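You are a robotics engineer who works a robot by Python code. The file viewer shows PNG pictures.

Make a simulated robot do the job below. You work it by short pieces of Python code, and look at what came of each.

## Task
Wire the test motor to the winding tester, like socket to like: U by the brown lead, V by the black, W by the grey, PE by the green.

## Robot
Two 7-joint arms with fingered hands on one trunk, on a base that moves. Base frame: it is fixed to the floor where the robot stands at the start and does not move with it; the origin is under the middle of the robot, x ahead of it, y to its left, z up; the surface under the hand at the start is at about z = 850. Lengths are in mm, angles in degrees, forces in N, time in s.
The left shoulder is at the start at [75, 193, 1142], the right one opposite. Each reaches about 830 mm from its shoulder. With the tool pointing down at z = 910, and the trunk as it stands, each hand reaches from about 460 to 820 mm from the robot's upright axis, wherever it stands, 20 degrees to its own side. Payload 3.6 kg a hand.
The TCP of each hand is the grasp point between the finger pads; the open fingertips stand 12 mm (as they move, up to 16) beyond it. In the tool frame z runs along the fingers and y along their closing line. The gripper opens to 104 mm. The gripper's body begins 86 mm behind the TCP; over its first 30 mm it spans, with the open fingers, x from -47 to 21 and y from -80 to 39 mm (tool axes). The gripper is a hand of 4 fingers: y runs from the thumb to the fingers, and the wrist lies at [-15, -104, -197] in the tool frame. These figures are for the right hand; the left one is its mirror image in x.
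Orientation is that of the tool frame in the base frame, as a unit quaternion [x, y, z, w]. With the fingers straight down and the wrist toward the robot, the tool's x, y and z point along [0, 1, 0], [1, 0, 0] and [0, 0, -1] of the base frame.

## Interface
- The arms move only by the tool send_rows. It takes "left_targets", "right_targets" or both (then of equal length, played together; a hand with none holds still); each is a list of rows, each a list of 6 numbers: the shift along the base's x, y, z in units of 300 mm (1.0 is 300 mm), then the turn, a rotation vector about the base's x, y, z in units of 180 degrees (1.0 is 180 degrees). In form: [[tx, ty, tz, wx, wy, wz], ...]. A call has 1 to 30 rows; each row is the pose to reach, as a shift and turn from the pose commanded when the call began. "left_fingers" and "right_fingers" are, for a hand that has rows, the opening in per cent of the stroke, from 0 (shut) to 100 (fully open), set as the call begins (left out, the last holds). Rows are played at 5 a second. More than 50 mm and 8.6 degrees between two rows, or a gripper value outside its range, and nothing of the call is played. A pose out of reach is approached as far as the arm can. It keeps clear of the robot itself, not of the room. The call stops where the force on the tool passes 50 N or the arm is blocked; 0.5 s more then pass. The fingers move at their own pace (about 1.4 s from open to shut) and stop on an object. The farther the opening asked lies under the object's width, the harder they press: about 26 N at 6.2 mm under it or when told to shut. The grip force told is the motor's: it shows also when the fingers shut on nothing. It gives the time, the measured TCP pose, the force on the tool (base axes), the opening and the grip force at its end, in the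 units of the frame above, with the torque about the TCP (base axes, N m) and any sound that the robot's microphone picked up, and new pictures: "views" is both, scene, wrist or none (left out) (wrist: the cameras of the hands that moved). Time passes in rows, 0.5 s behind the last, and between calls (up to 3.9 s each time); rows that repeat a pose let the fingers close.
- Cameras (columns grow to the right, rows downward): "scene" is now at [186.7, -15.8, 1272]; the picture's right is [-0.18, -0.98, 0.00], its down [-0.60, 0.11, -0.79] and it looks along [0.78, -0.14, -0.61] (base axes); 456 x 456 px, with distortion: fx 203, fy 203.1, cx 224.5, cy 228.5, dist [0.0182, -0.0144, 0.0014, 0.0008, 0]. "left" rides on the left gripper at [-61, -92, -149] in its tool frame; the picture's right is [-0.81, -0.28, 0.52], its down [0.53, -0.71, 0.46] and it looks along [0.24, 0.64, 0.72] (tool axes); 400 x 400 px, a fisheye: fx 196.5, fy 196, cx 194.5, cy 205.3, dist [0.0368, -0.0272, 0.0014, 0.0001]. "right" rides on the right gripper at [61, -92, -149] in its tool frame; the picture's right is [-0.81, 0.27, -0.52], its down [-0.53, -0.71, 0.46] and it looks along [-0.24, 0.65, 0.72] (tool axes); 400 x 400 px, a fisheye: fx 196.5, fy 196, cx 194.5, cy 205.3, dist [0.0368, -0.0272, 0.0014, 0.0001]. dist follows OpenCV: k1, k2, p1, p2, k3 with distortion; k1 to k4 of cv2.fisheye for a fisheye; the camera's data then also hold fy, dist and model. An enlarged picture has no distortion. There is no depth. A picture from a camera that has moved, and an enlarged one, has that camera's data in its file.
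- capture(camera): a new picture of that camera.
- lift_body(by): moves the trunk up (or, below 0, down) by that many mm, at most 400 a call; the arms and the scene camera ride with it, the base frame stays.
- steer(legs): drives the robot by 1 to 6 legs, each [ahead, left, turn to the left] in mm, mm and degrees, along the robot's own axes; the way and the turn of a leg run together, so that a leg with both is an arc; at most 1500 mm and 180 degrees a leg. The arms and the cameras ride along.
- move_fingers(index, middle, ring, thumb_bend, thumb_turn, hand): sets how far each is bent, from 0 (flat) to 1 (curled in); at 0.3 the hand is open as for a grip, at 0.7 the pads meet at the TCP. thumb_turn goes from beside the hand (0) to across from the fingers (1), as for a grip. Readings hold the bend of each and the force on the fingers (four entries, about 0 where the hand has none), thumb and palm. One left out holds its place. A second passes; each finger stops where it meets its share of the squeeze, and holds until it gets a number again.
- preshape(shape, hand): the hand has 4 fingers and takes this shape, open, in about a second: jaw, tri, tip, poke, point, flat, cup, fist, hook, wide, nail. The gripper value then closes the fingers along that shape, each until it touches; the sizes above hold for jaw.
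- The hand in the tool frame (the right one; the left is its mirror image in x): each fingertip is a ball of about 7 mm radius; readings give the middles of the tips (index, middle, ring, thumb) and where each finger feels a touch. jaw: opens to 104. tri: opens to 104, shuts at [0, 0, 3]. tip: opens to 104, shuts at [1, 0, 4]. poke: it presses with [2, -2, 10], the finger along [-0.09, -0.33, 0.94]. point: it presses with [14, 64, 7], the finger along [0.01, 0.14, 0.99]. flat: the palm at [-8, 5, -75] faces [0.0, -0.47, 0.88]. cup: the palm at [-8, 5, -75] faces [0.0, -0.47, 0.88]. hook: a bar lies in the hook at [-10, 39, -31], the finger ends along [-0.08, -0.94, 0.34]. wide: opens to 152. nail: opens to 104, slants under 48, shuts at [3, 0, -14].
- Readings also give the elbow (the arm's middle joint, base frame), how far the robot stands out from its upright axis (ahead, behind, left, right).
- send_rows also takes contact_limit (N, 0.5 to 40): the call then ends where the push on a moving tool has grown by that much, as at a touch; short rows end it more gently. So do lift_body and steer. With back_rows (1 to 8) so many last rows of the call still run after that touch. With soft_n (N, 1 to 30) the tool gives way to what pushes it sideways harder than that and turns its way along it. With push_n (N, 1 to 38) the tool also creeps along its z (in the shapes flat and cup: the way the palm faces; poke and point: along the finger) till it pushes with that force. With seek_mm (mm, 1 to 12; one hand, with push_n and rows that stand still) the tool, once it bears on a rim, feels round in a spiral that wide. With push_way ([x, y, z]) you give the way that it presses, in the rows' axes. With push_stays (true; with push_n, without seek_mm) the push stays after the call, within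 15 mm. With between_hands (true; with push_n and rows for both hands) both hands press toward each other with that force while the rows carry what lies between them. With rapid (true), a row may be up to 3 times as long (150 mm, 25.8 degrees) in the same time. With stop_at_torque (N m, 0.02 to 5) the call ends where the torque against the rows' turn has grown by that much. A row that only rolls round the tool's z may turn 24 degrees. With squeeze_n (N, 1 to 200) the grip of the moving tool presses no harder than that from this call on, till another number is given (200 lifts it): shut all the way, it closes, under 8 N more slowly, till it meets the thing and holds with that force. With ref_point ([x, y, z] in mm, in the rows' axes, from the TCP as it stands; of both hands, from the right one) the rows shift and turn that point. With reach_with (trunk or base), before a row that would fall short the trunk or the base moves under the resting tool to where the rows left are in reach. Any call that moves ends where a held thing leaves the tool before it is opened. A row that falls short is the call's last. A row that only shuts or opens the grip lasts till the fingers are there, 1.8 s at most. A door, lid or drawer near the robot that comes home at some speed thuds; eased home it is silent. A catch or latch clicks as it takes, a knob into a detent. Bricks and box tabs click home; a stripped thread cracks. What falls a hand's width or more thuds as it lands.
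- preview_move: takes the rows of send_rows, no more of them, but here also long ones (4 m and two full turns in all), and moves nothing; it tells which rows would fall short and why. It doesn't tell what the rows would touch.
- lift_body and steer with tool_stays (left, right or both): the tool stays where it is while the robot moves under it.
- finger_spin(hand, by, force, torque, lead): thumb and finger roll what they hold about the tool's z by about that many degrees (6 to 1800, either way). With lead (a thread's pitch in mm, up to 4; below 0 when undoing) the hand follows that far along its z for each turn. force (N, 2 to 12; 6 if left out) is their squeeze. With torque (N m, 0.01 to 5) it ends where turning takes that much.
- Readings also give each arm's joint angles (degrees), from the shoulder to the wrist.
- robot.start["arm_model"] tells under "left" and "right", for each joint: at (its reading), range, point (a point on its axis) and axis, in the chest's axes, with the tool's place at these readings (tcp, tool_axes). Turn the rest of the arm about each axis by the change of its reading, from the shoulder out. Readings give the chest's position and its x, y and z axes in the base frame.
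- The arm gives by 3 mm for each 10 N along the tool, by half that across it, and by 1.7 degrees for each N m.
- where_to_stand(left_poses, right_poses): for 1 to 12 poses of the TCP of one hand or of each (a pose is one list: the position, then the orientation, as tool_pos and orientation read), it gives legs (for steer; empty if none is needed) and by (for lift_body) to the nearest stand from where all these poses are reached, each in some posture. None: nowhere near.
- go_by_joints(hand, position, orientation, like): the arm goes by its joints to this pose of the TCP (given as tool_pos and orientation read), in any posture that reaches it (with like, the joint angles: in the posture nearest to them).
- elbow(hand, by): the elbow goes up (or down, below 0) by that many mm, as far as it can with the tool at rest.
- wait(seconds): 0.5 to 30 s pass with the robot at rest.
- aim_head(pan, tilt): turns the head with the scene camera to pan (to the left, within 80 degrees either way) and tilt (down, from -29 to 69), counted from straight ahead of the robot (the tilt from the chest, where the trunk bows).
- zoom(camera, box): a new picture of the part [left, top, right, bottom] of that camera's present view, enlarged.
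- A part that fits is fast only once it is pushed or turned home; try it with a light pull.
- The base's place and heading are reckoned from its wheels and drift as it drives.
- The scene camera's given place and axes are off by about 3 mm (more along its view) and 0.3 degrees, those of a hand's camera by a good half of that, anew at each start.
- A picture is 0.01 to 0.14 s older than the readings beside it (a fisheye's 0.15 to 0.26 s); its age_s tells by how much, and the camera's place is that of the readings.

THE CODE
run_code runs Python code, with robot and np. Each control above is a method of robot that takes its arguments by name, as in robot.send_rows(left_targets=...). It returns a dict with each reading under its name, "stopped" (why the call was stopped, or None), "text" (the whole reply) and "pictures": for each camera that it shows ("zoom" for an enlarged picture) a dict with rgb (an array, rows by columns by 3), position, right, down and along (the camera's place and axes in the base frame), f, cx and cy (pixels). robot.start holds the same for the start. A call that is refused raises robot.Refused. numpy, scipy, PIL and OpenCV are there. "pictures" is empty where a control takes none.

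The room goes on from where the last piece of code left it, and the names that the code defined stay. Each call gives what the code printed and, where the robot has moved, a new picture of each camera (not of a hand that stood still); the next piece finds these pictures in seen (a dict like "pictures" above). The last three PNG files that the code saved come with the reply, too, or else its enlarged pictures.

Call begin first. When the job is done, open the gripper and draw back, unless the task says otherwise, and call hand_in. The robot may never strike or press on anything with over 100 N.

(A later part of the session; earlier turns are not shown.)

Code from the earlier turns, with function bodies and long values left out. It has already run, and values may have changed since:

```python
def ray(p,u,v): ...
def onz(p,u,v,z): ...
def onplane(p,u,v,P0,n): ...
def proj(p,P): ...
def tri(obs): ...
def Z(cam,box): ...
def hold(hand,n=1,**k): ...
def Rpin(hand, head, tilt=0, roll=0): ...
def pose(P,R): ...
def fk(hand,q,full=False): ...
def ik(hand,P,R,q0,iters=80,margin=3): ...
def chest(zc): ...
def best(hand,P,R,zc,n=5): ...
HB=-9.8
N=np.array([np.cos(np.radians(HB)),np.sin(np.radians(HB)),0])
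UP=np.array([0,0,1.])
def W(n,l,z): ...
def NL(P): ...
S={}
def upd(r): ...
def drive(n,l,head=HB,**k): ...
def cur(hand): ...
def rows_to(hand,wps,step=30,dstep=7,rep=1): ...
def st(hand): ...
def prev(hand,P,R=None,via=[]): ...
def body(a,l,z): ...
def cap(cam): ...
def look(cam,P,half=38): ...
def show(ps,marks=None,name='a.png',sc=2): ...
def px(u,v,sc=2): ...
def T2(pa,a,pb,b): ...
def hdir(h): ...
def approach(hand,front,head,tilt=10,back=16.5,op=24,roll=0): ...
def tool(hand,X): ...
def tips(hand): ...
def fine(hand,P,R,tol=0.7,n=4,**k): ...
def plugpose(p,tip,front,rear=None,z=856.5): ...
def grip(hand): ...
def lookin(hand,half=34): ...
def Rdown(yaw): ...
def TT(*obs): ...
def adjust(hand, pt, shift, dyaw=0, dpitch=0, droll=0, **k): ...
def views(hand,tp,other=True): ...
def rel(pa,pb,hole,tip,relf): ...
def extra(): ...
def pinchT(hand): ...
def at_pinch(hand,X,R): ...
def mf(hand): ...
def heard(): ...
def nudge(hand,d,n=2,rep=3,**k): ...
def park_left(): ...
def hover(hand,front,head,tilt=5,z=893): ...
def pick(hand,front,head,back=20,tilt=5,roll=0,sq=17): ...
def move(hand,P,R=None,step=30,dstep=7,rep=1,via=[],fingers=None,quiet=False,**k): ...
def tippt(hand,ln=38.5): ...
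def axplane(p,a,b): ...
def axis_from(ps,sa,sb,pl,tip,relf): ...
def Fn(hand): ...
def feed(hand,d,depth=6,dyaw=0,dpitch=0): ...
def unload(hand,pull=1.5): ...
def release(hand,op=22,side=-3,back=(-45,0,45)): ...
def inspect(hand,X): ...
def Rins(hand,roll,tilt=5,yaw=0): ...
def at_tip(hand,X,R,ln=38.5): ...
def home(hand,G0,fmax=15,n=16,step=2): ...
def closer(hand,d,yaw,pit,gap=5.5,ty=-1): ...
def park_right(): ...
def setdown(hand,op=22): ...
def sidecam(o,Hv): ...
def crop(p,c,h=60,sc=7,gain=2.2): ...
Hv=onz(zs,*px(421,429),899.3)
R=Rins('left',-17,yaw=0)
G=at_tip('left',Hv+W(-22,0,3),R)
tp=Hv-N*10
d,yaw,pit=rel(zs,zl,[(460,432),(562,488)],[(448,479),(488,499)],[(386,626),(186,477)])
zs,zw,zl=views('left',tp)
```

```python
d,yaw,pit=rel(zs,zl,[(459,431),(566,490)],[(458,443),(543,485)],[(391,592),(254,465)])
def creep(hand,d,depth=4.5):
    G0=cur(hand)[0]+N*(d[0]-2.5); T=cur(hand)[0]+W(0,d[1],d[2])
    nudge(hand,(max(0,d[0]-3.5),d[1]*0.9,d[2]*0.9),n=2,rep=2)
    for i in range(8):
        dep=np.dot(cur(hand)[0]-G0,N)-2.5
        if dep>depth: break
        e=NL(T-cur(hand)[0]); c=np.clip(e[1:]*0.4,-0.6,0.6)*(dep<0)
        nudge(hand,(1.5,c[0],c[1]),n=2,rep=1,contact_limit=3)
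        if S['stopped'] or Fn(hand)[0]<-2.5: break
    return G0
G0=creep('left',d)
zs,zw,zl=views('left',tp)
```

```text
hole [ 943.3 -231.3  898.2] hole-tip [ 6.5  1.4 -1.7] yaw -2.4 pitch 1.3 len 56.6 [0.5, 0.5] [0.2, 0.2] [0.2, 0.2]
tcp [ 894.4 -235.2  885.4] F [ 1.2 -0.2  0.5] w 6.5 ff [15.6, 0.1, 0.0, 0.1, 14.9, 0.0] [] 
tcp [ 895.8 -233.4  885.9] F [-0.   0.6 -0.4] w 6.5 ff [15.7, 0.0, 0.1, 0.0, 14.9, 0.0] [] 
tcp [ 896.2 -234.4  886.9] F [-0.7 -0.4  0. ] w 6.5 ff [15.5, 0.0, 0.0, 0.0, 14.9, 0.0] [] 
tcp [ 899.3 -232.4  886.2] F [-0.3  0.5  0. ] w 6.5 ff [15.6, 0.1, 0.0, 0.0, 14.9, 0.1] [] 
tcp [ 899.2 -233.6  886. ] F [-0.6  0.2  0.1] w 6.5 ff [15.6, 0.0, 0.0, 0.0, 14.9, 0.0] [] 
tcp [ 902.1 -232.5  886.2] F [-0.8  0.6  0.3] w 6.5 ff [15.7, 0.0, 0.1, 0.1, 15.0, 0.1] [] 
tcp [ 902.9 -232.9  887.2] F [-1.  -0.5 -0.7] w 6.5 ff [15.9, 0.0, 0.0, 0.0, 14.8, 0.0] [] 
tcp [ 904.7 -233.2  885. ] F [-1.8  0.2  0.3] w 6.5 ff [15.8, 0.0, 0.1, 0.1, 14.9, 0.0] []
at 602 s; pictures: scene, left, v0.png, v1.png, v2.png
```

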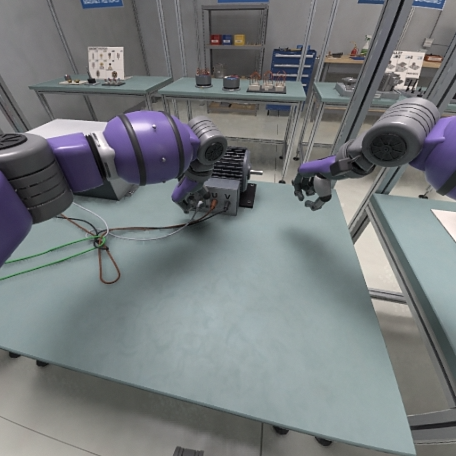

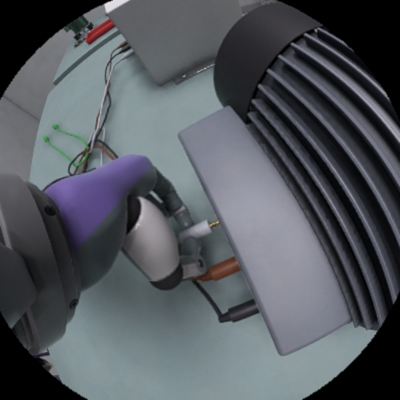

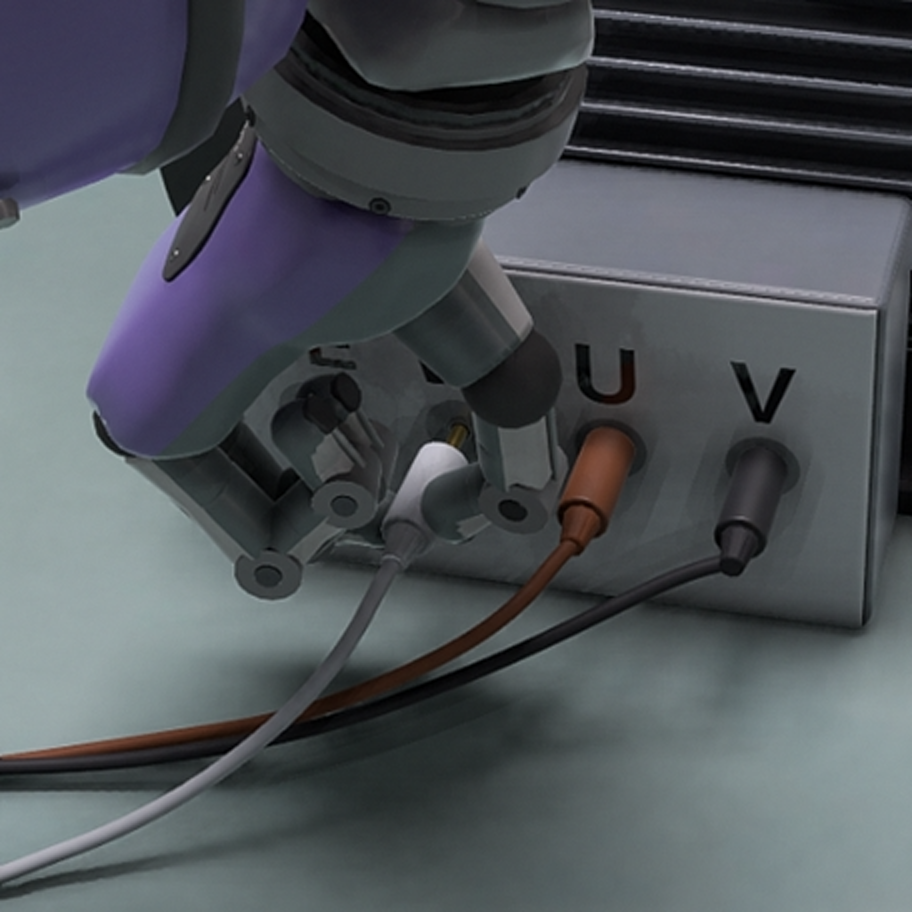

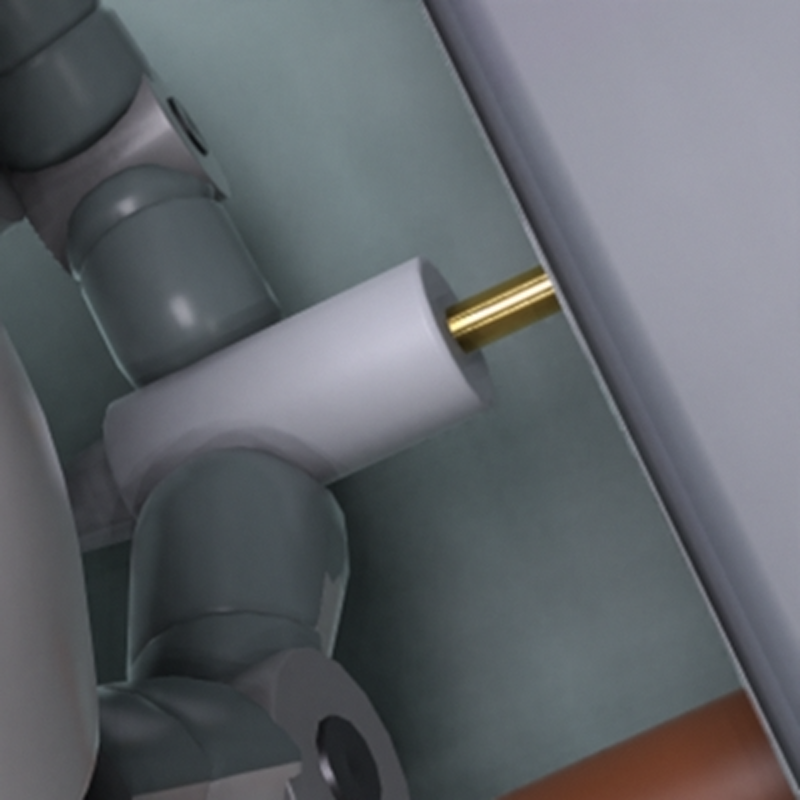

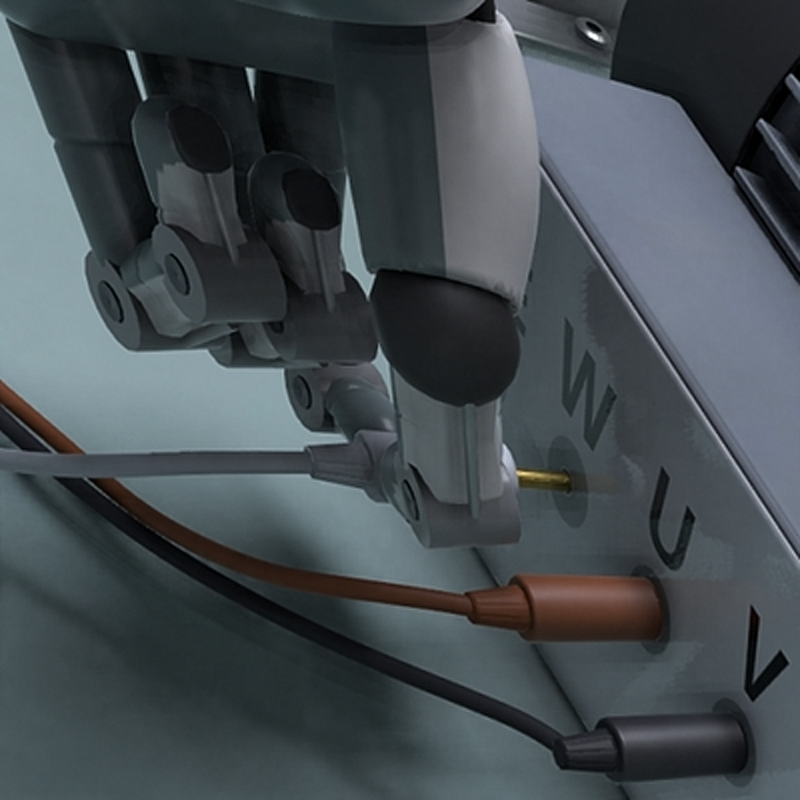

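```python
nudge('left',(0.5,-0.7,0.5),rep=1)
ok=home('left',G0)
if ok:
    unload('left'); release('left',op=19,side=3,back=(-50,0,45))
    zs,zw,zl=inspect('left',W(923,-231,898))
else: zs,zw,zl=views('left',tp)
```

```text
tcp [ 904.4 -233.8  886.7] F [-1.   1.6 -1.2] w 6.5 ff [16.0, 0.0, 0.0, 0.0, 14.4, 0.0] [] 
tcp [ 906.2 -233.1  887.1] F [-4.1  1.4 -0.4] w 6.5 ff [15.9, 0.0, 0.0, 0.0, 14.6, 0.0] [] 
tcp [ 908.8 -232.7  887.9] F [-3.3  0.7 -0.9] w 6.4 ff [15.7, 0.0, 0.1, 0.1, 14.9, 0.0] [] 
tcp [ 910.1 -233.4  887.9] F [-4.7 -0.3 -0.1] w 6.4 ff [15.7, 0.0, 0.0, 0.1, 14.9, 0.1] [] 
tcp [ 912.  -233.   886.8] F [-4.9 -0.2  0.4] w 6.5 ff [16.2, 0.0, 0.0, 0.0, 15.7, 0.0] [] 
tcp [ 912.6 -233.   886.1] F [-7.4 -0.4 -0.2] w 6.5 ff [15.7, 0.0, 0.1, 0.0, 15.8, 0.1] [] 
tcp [ 913.9 -233.4  887. ] F [-10.8  -1.7  -0.6] w 6.5 ff [15.5, 0.0, 0.0, 0.0, 16.4, 0.1] [] 
tcp [ 914.7 -232.5  886.5] F [-13.   -1.9   1. ] w 6.5 ff [15.4, 0.0, 0.0, 0.0, 16.5, 0.0] [] 
tcp [ 918.2 -233.8  887.7] F [-9.6 -1.3 -1. ] w 6.5 ff [15.9, 0.0, 0.0, 0.1, 15.8, 0.1] [] 
tcp [ 918.6 -233.7  885.9] F [-9.2 -1.2 -0.4] w 6.5 ff [16.0, 0.0, 0.0, 0.0, 15.8, 0.0] ['heard: snap'] 
tcp [ 919.7 -232.9  887.9] F [-14.6   1.7  -0.6] w 6.5 ff [17.0, 0.1, 0.1, 0.0, 15.3, 0.0] [] 
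depth about 21.231372771169216 snap True
tcp [ 918.7 -235.7  888.1] F [-4.9  0.9 -0.2] w 6.4 ff [16.8, 0.0, 0.0, 0.0, 15.1, 0.0] [] 
tcp [ 918.7 -235.7  888.1] F [-4.   0.6 -1. ] w 6.4 ff [16.8, 0.1, 0.0, 0.0, 15.1, 0.0] [] 
tcp [ 918.2 -235.5  888.1] F [-1.6 -0.5  0.5] w 6.4 ff [16.3, 0.0, 0.0, 0.0, 15.6, 0.0] [] 
tcp [ 916.7 -233.9  886.5] F [ 1.2 -0.9  0.9] w 6.0 ff [16.4, 0.0, 0.0, 0.0, 16.0, 0.0] [] 
tcp [ 916.6 -233.7  886.5] F [ 4.1 -1.8  0.1] w 6.0 ff [16.3, 0.0, 0.0, 0.0, 16.6, 0.1] [] 
w 20.2 g 0.0 [-3.2, 16.8, -13.6] [-3.2, -18.6, -15.3] [0.0, 0.0, 0.1, 0.1, 0.1, 0.1] None
left nlz [ 864.6 -233.9  934. ] head -8.5 tilt 6.0 F [0.3 0.6 0.6] w 20.2 g 0.1 q [ 118   33  -90   87   73 -102  145] stop: None
at 621 s; pictures: scene, left, v0.png, v1.png, v2.png
```

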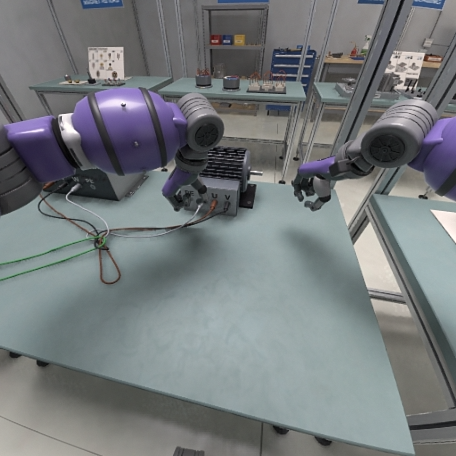

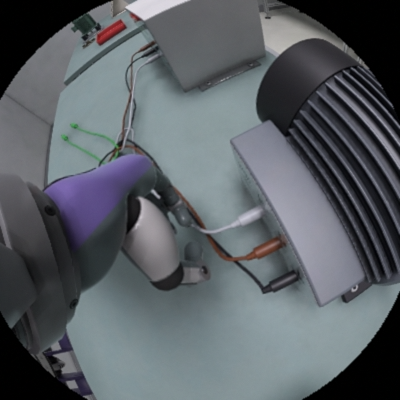

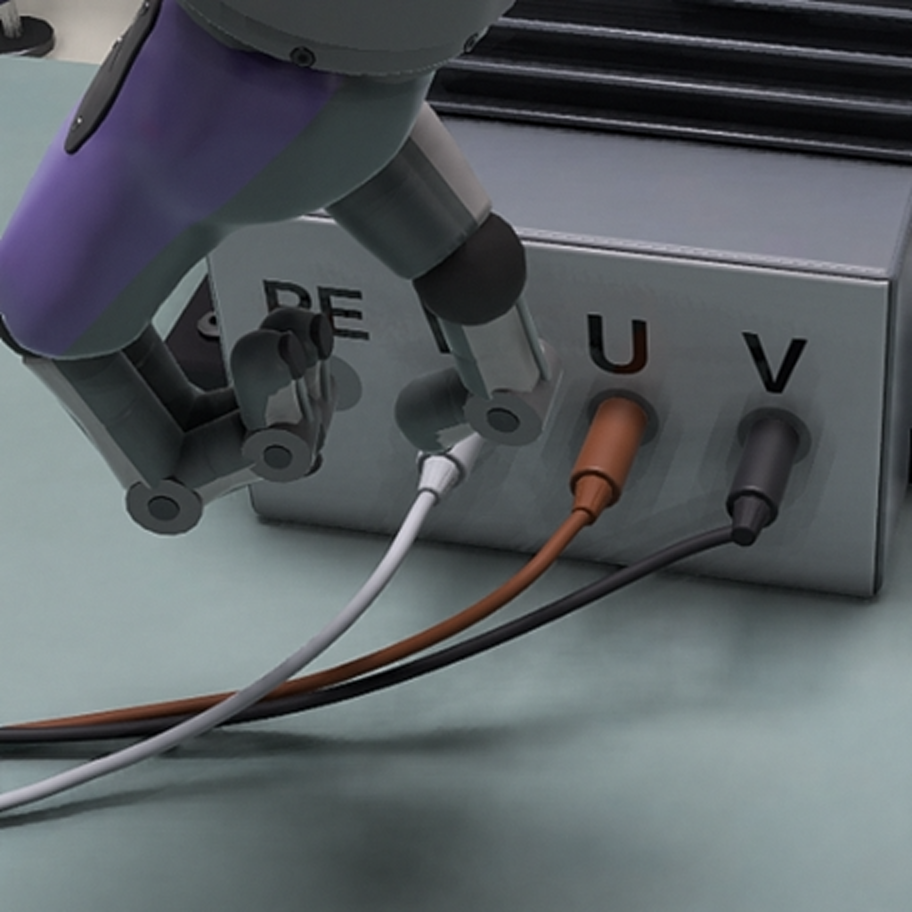

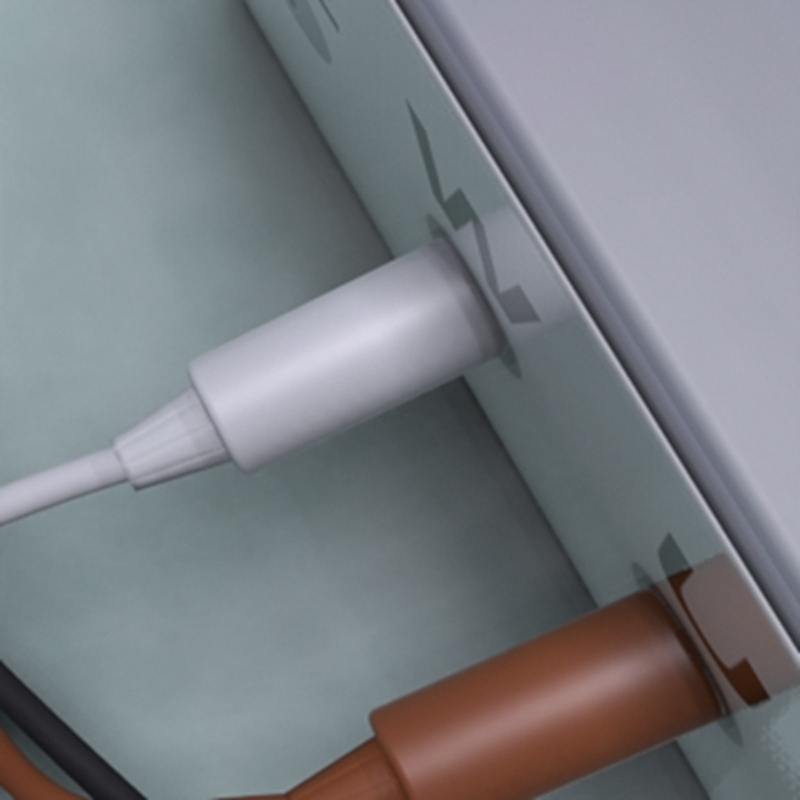

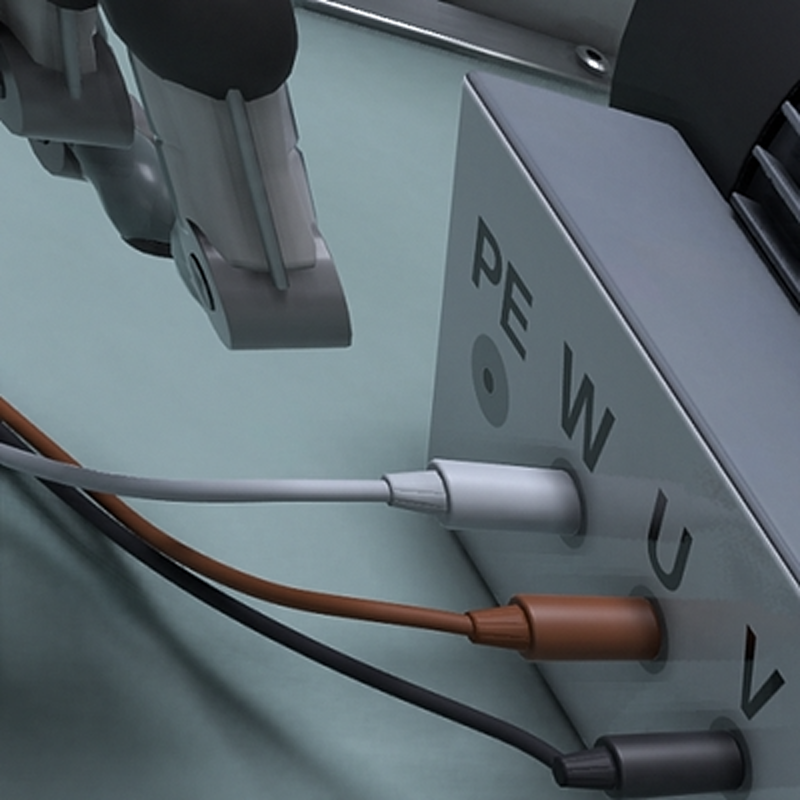

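```python
move('right',body(500,-200,1030),Rdown(HB+10),via=[(cur('right')[0]+UP*70-N*40,None)],dstep=6,fingers=22)
P,R=cur('left'); move('left',P+W(-50,30,80),Rpin('left',HB-40,0,-10),dstep=5)
park_left()
r=drive(110,-380); r=drive(100,300)
r=upd(robot.aim_head(pan=0,tilt=45)); p1=r['pictures']['scene']; za=look('scene',W(630,240,857),45); zc=look('scene',W(770,10,857),40); show([p1,za,zc])
```

```text
right nlz [ 785.3 -599.4 1028.9] head 90.2 tilt 0.0 F [-0.4 -0.8 -0.7] w 22.3 g 0.0 q [ 130   65  -89  122 -108   72 -130] stop: None
left nlz [ 813.1 -201.9 1014.8] head -49.7 tilt -0.3 F [-0.2  0.8  0.2] w 20.2 g 0.2 q [ 129   44  -91  106   73 -104  108] stop: None
left nlz [ 771.6  -21.  1089.1] head -100.4 tilt 0.1 F [ 0.  -0.2  0.2] w 20.2 g 0.1 q [144  84 -91 111  84 -77  28] stop: None
drive -> [ 110.  -379.7] -10.1 None
drive -> [ 97.  278.4] -9.2 None
at 638 s; pictures: scene, right, left, v0.png, v1.png, v2.png
```

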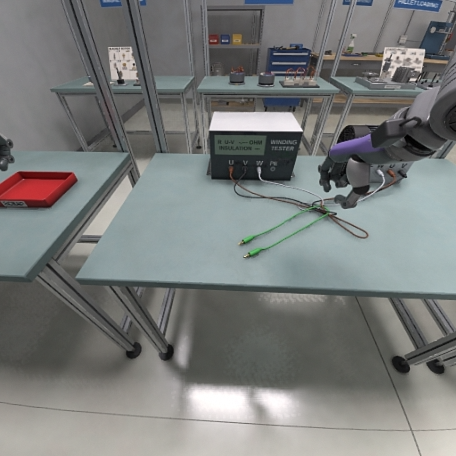

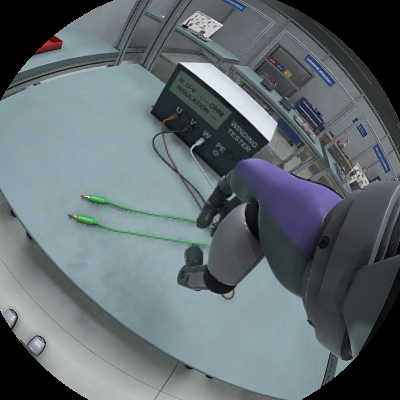

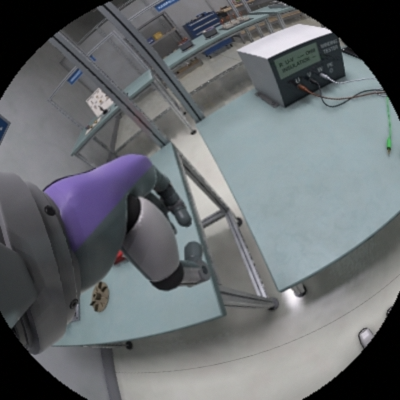

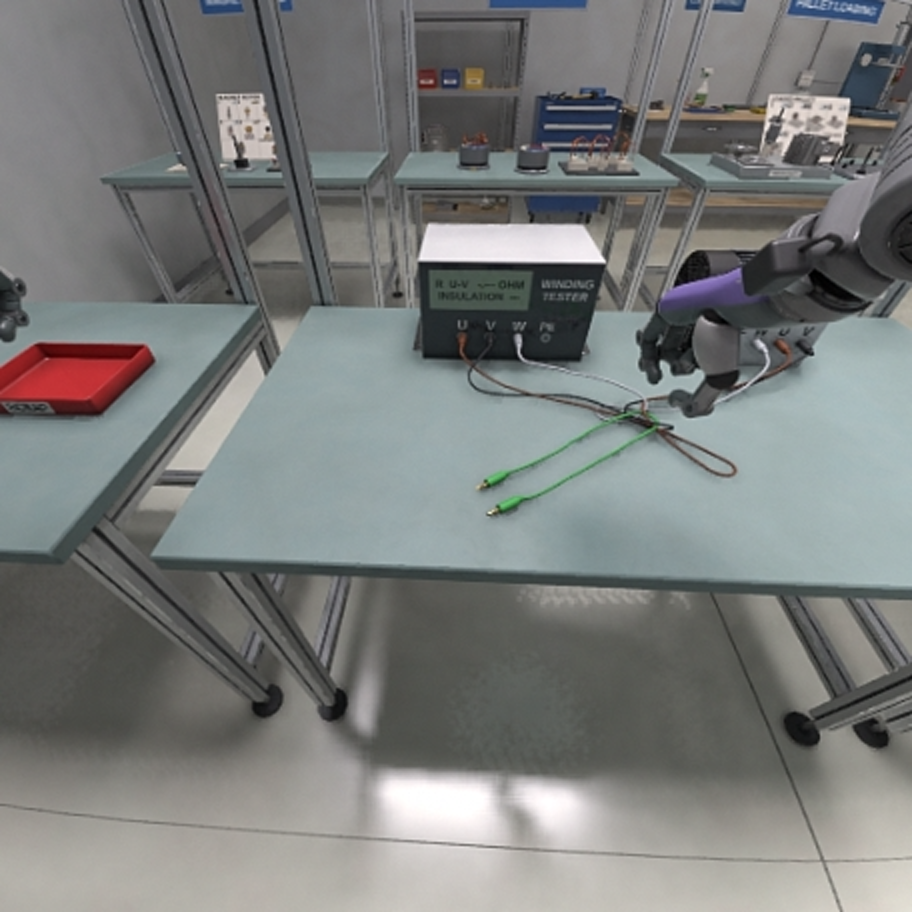

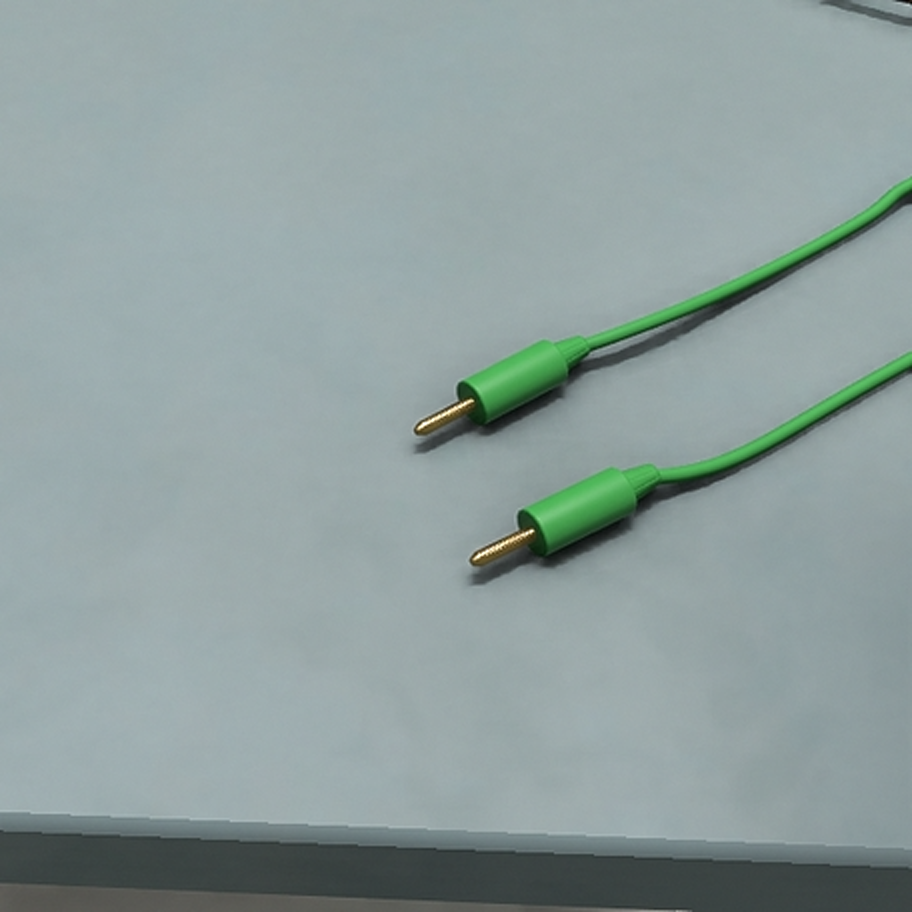

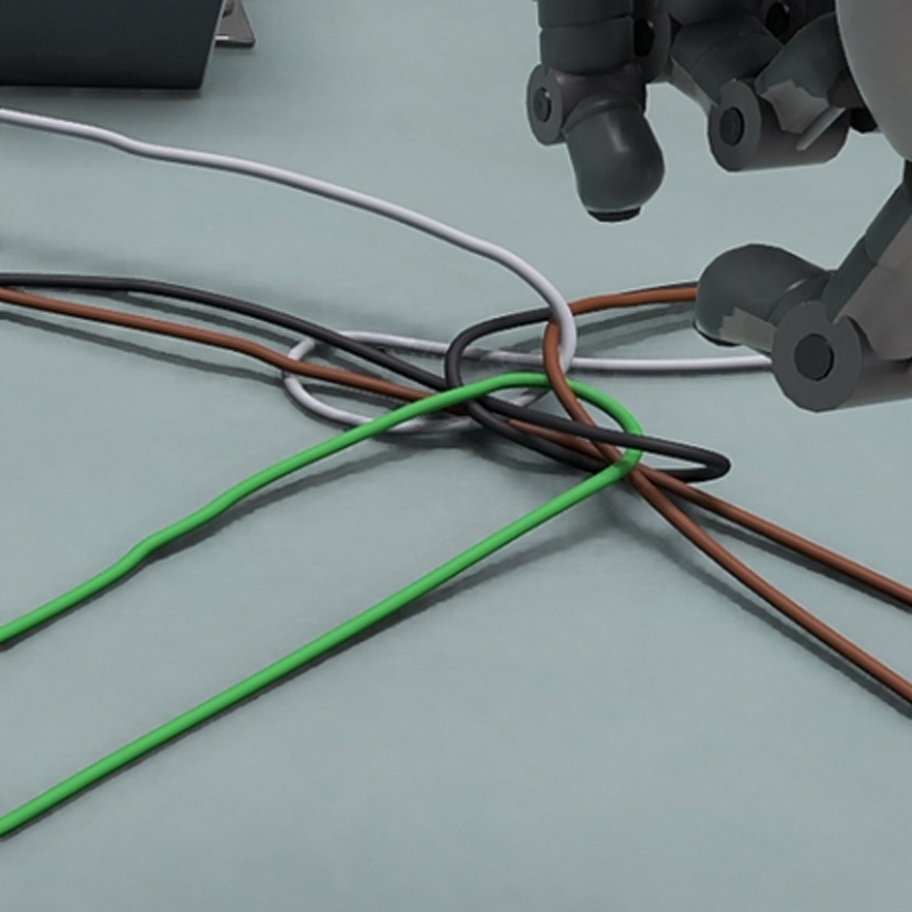

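```python
fF,hF=plugpose(za,(414,432),(472,402),(555,359)); fN,hN=plugpose(za,(470,563),(533,533),(622,487))
print('offset',(fN-fF)@hdir(hF),(fN-fF)@np.cross(UP,hdir(hF)))
R=Rpin('right',hF,0); G=fF-hdir(hF)*25; G[2]=893; prev('right',G,R,via=[(G+UP*50,R)])
zb=hover('right',fF,hF,tilt=0); show([zb])
```

```text
front [648.  233.9 856.5] head 114.2 pin 19.3 barrel 28.6
front [603.8 220.8 856.5] head 111.6 pin 19.2 barrel 28.7
offset 13.843131912369739 43.99705706200939
every row is in reach
right fingertips at the last pose, as now bent (base frame): [[704.0, 108.0, 905.0], [688.0, 88.0, 939.0], [693.0, 72.0, 947.0], [671.0, 91.0, 907.0]]
right nlz [659.3 213.9 893.4] head 114.3 tilt 0.0 F [-0.6  0.4 -0.8] w 22.3 g 0.0 q [ 114   42  -96  103 -117   50 -142] stop: None
at 641 s; pictures: scene, right, v0.png
```

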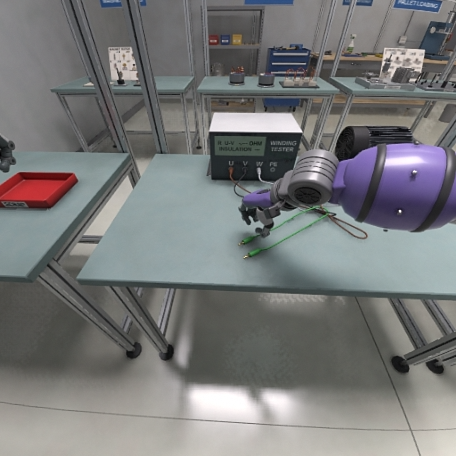

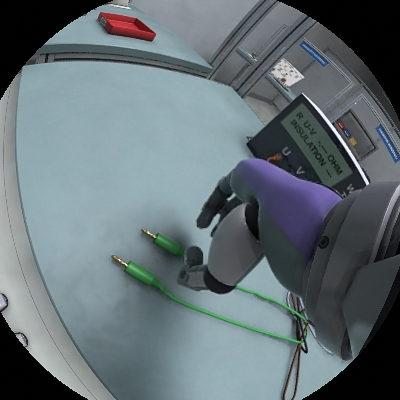

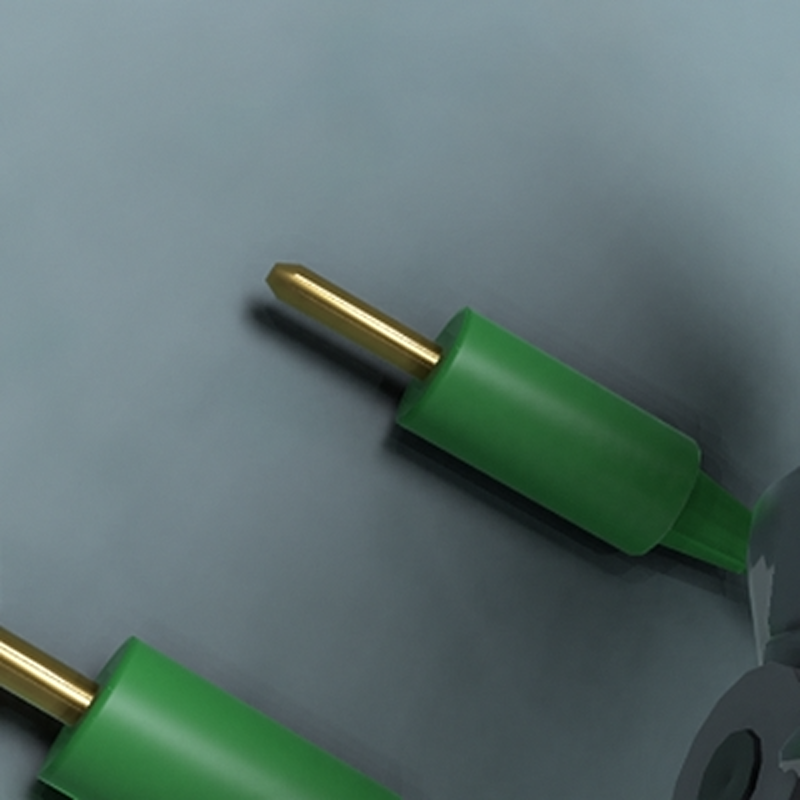

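```python
front,head=plugpose(zb,(266,276),(433,366),(669,498))
upd(hold('right',4,right_fingers=17))
pick('right',front,head,back=19.5,tilt=0,sq=16)
assert S['right_width']>3
```

```text
front [649.4 234.7 856.5] head 115.2 pin 18.2 barrel 27.3
right nlz [663.4 217.2 846.6] head 115.2 tilt 0.0 F [ 0.4 -0.  -0.5] w 16.7 g 0.1 q [ 109   40  -98  100 -122   46 -143] stop: None
down [array([675.6, 227.9, 856.1]), array([649.6, 208.9, 857.8])] [2.6, 0.0, 0.0, 0.0, 0.1, 0.0]
w 9.3 g 5.1 [3.5, 11.5, -14.4] [2.9, -12.6, -15.0] [5.7, 0.0, 0.1, 0.0, 4.3, 0.0] None
w 8.1 g 5.0 [4.2, 10.6, -13.3] [2.0, -12.0, -15.3] [4.2, 0.1, 0.0, 0.1, 4.1, 0.1] None
w 7.5 g 16.2 [2.8, 9.5, -14.2] [2.9, -11.5, -15.7] [13.5, 0.0, 0.0, 0.0, 13.2, 0.0] None
at 654 s; pictures: scene, right, v0.png, v1.png
```

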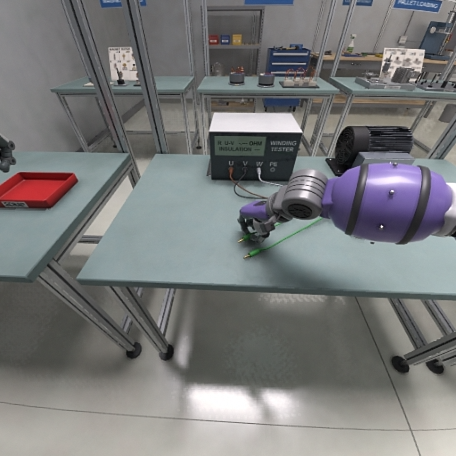

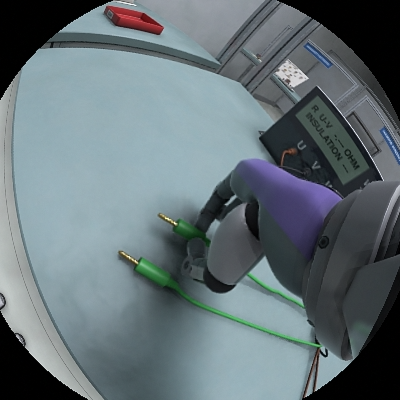

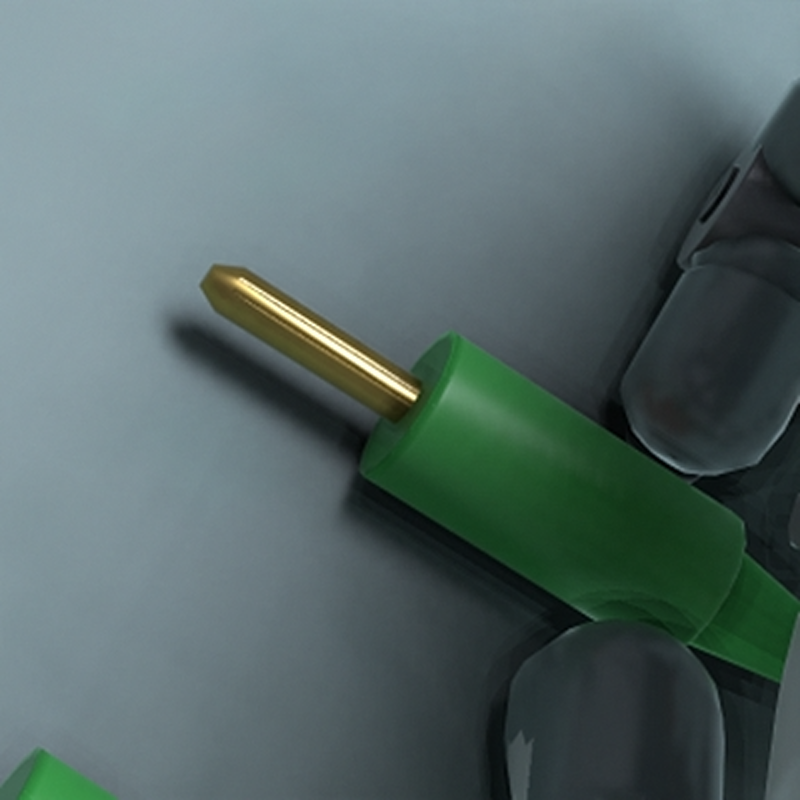

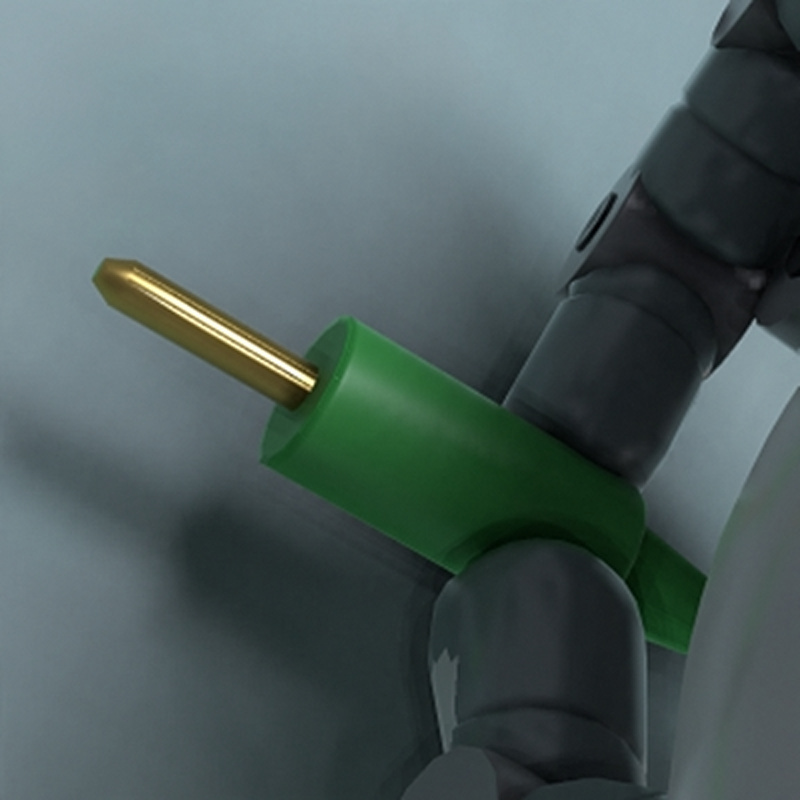

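```python
P,R=cur('right')
move('right',W(680,170,960),Rpin('right',60,0),via=[(P+W(5,-10,60),None)],step=15,dstep=5)
move('right',W(675,100,985),Rpin('right',HB,0,12),step=15,dstep=5); grip('right')
r=drive(230,220,contact_limit=4); r=drive(280,90,contact_limit=4); grip('right'); st('right')
r=upd(robot.aim_head(pan=-10,tilt=45)); p1=r['pictures']['scene']; za=look('scene',W(830,-60,857),60); zb=look('right',W(860,-90,857),80); show([p1,za,zb])
```

```text
right nlz [679.3 170.2 958.1] head 60.0 tilt 0.1 F [ 0.6  0.2 -0.2] w 7.5 g 16.3 q [ 120   36  -91  104 -127   89  -90] stop: None
right nlz [675.7 101.3 986. ] head -9.7 tilt -0.3 F [ 0.  -0.2 -0.9] w 7.4 g 16.1 q [ 134   29 -106   80  -92  103  -42] stop: None
w 7.4 g 16.1 [4.1, 10.4, -14.3] [2.6, -11.7, -15.7] [14.6, 0.1, 0.0, 0.0, 14.1, 0.0] None
drive -> [223.9 220.9] -9.6 None
drive -> [275.8  90.6] -9.9 None
w 7.4 g 15.8 [4.1, 10.4, -14.3] [2.6, -11.7, -15.7] [14.5, 0.1, 0.0, 0.0, 14.1, 0.1] None
right nlz [853.  -95.1 987.3] head -10.8 tilt -0.3 F [0.6 0.7 0.6] w 7.4 g 15.8 q [ 134   29 -106   80  -92  103  -42] stop: None
at 669 s; pictures: scene, right, left, v0.png, v1.png, v2.png
```

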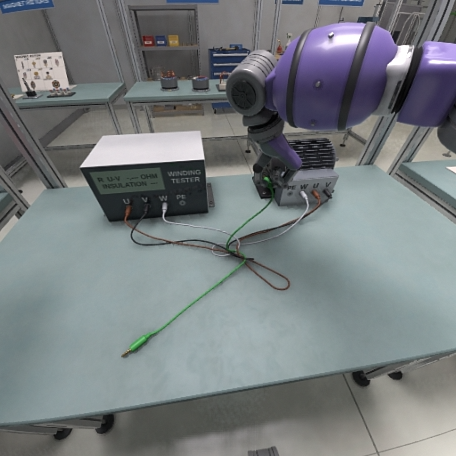

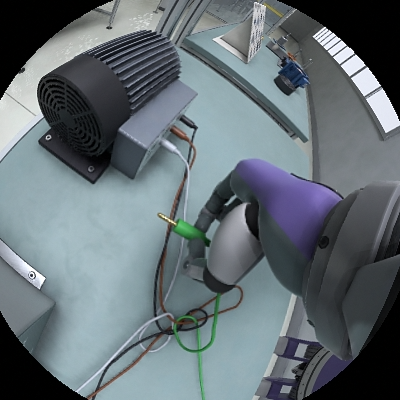

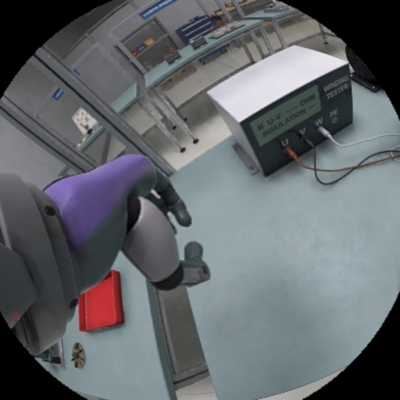

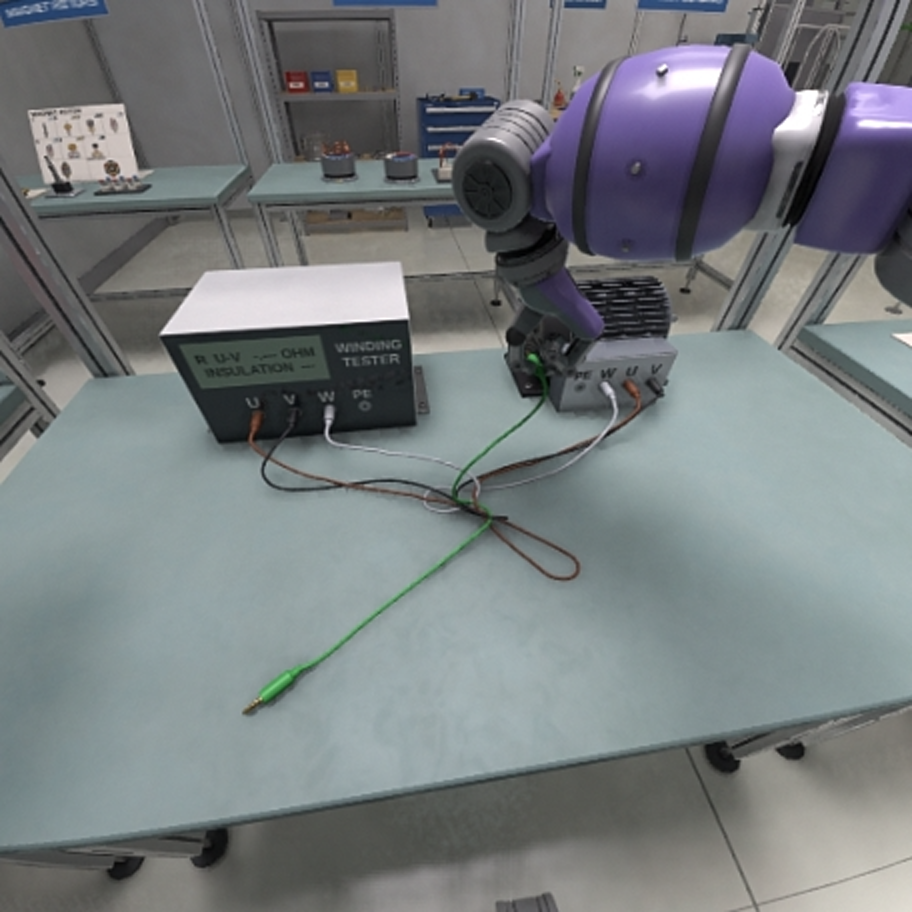

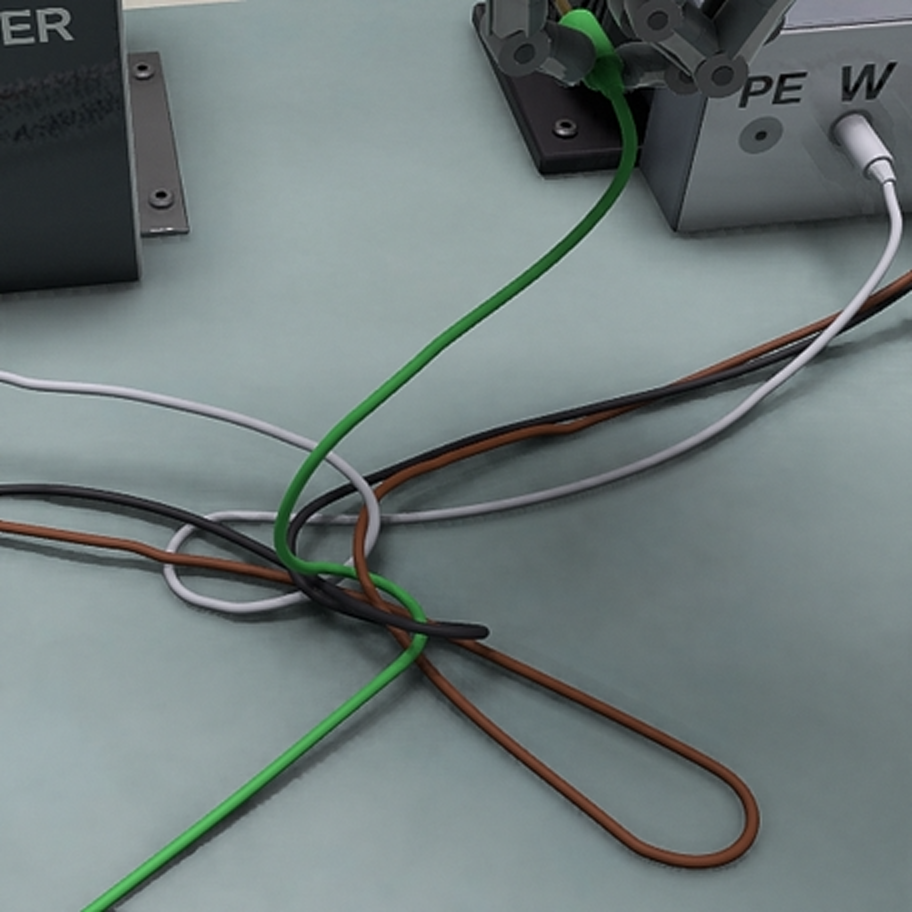

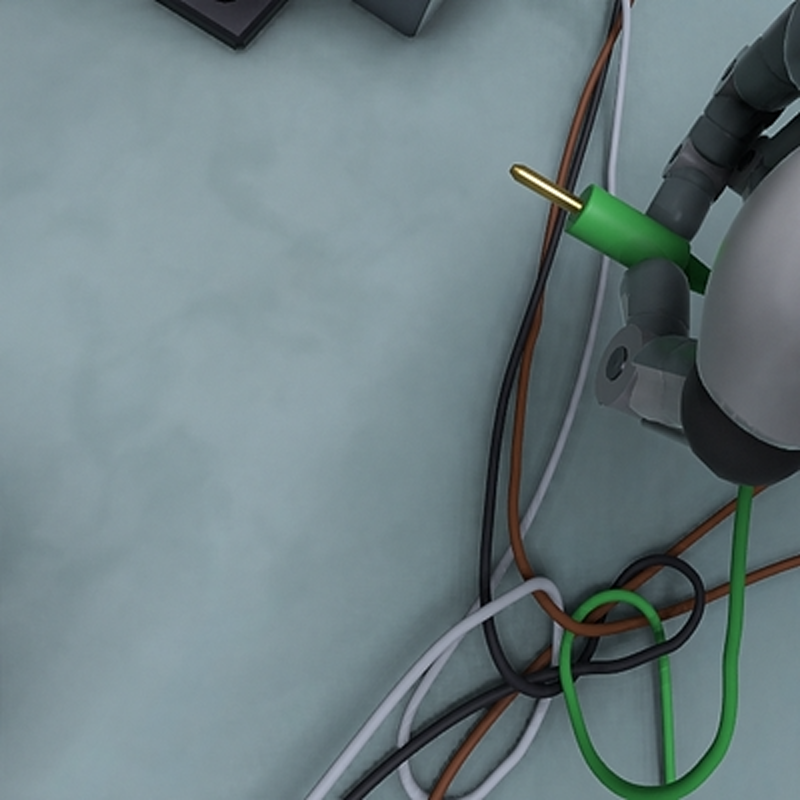

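```python
import inspect as _insp
p=cap('scene'); show([p])
```

```text
at 669 s; pictures: v0.png
```

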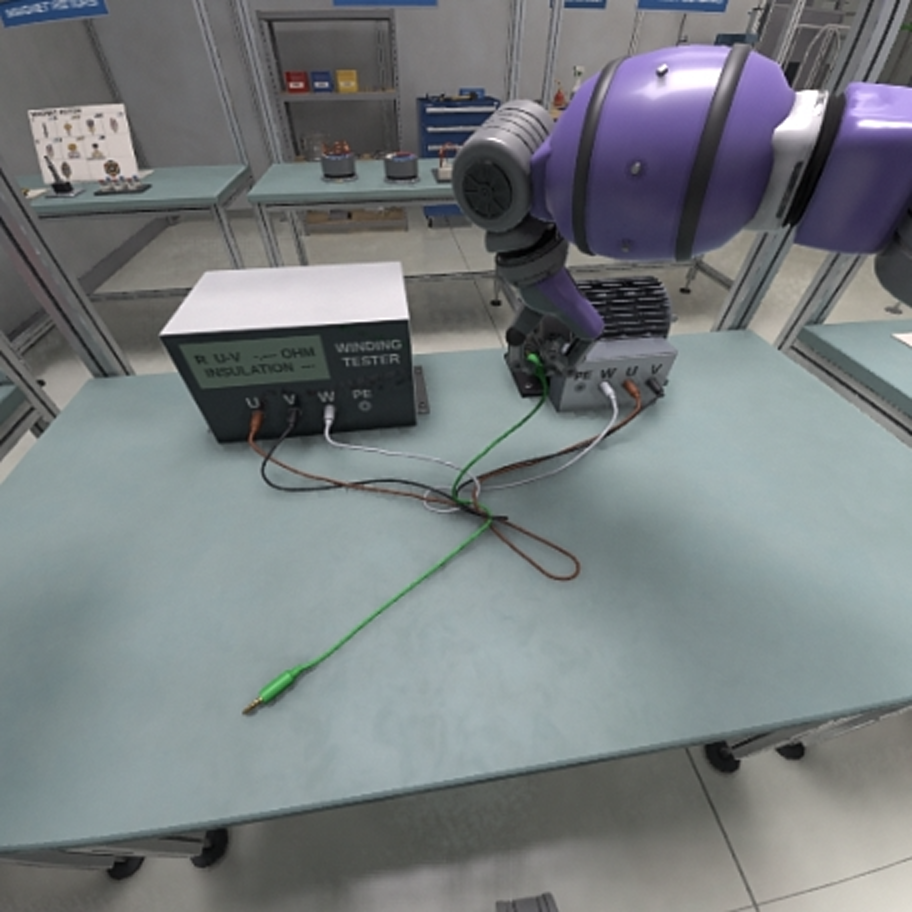

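```python
for uv in [(519,393),(557,408),(540,396),(480,475),(520,465),(560,452),(455,497)]:
    print(uv,NL(onz(p,*px(*uv),852)))
R=Rpin('right',HB,0,8)
G=at_pinch('right',W(865,-85,930),R); move('right',G,R,step=10,contact_limit=3)
G=at_pinch('right',W(865,-85,880),R); move('right',G,R,step=8,contact_limit=3)
grip('right')
show([look('scene',W(860,-85,860),50),lookin('right')])
```

```text
(519, 393) [1011.8 -144.4  852. ]
(557, 408) [ 959.6 -194.7  852. ]
(540, 396) [ 996.9 -177.7  852. ]
(480, 475) [833.3 -32.4 852. ]
(520, 465) [842.3 -94.  852. ]
(560, 452) [ 857.9 -160.9  852. ]
(455, 497) [800.    9.9 852. ]
right nlz [861.8 -85.4 914.1] head -9.6 tilt -0.2 F [ 0.1  0.3 -0.1] w 6.9 g 16.3 q [ 127   24 -109   77  -97   99  -39] stop: None
right nlz [863.1 -82.5 866.9] head -9.9 tilt 0.3 F [ 0.8 -0.4 -0.3] w 7.2 g 16.2 q [ 122   23 -111   75 -100   95  -38] stop: None
w 7.2 g 16.2 [3.4, 9.9, -14.0] [2.5, -11.7, -14.8] [14.9, 0.0, 0.0, 0.1, 14.2, 0.0] None
at 675 s; pictures: scene, right, v0.png, v1.png
```

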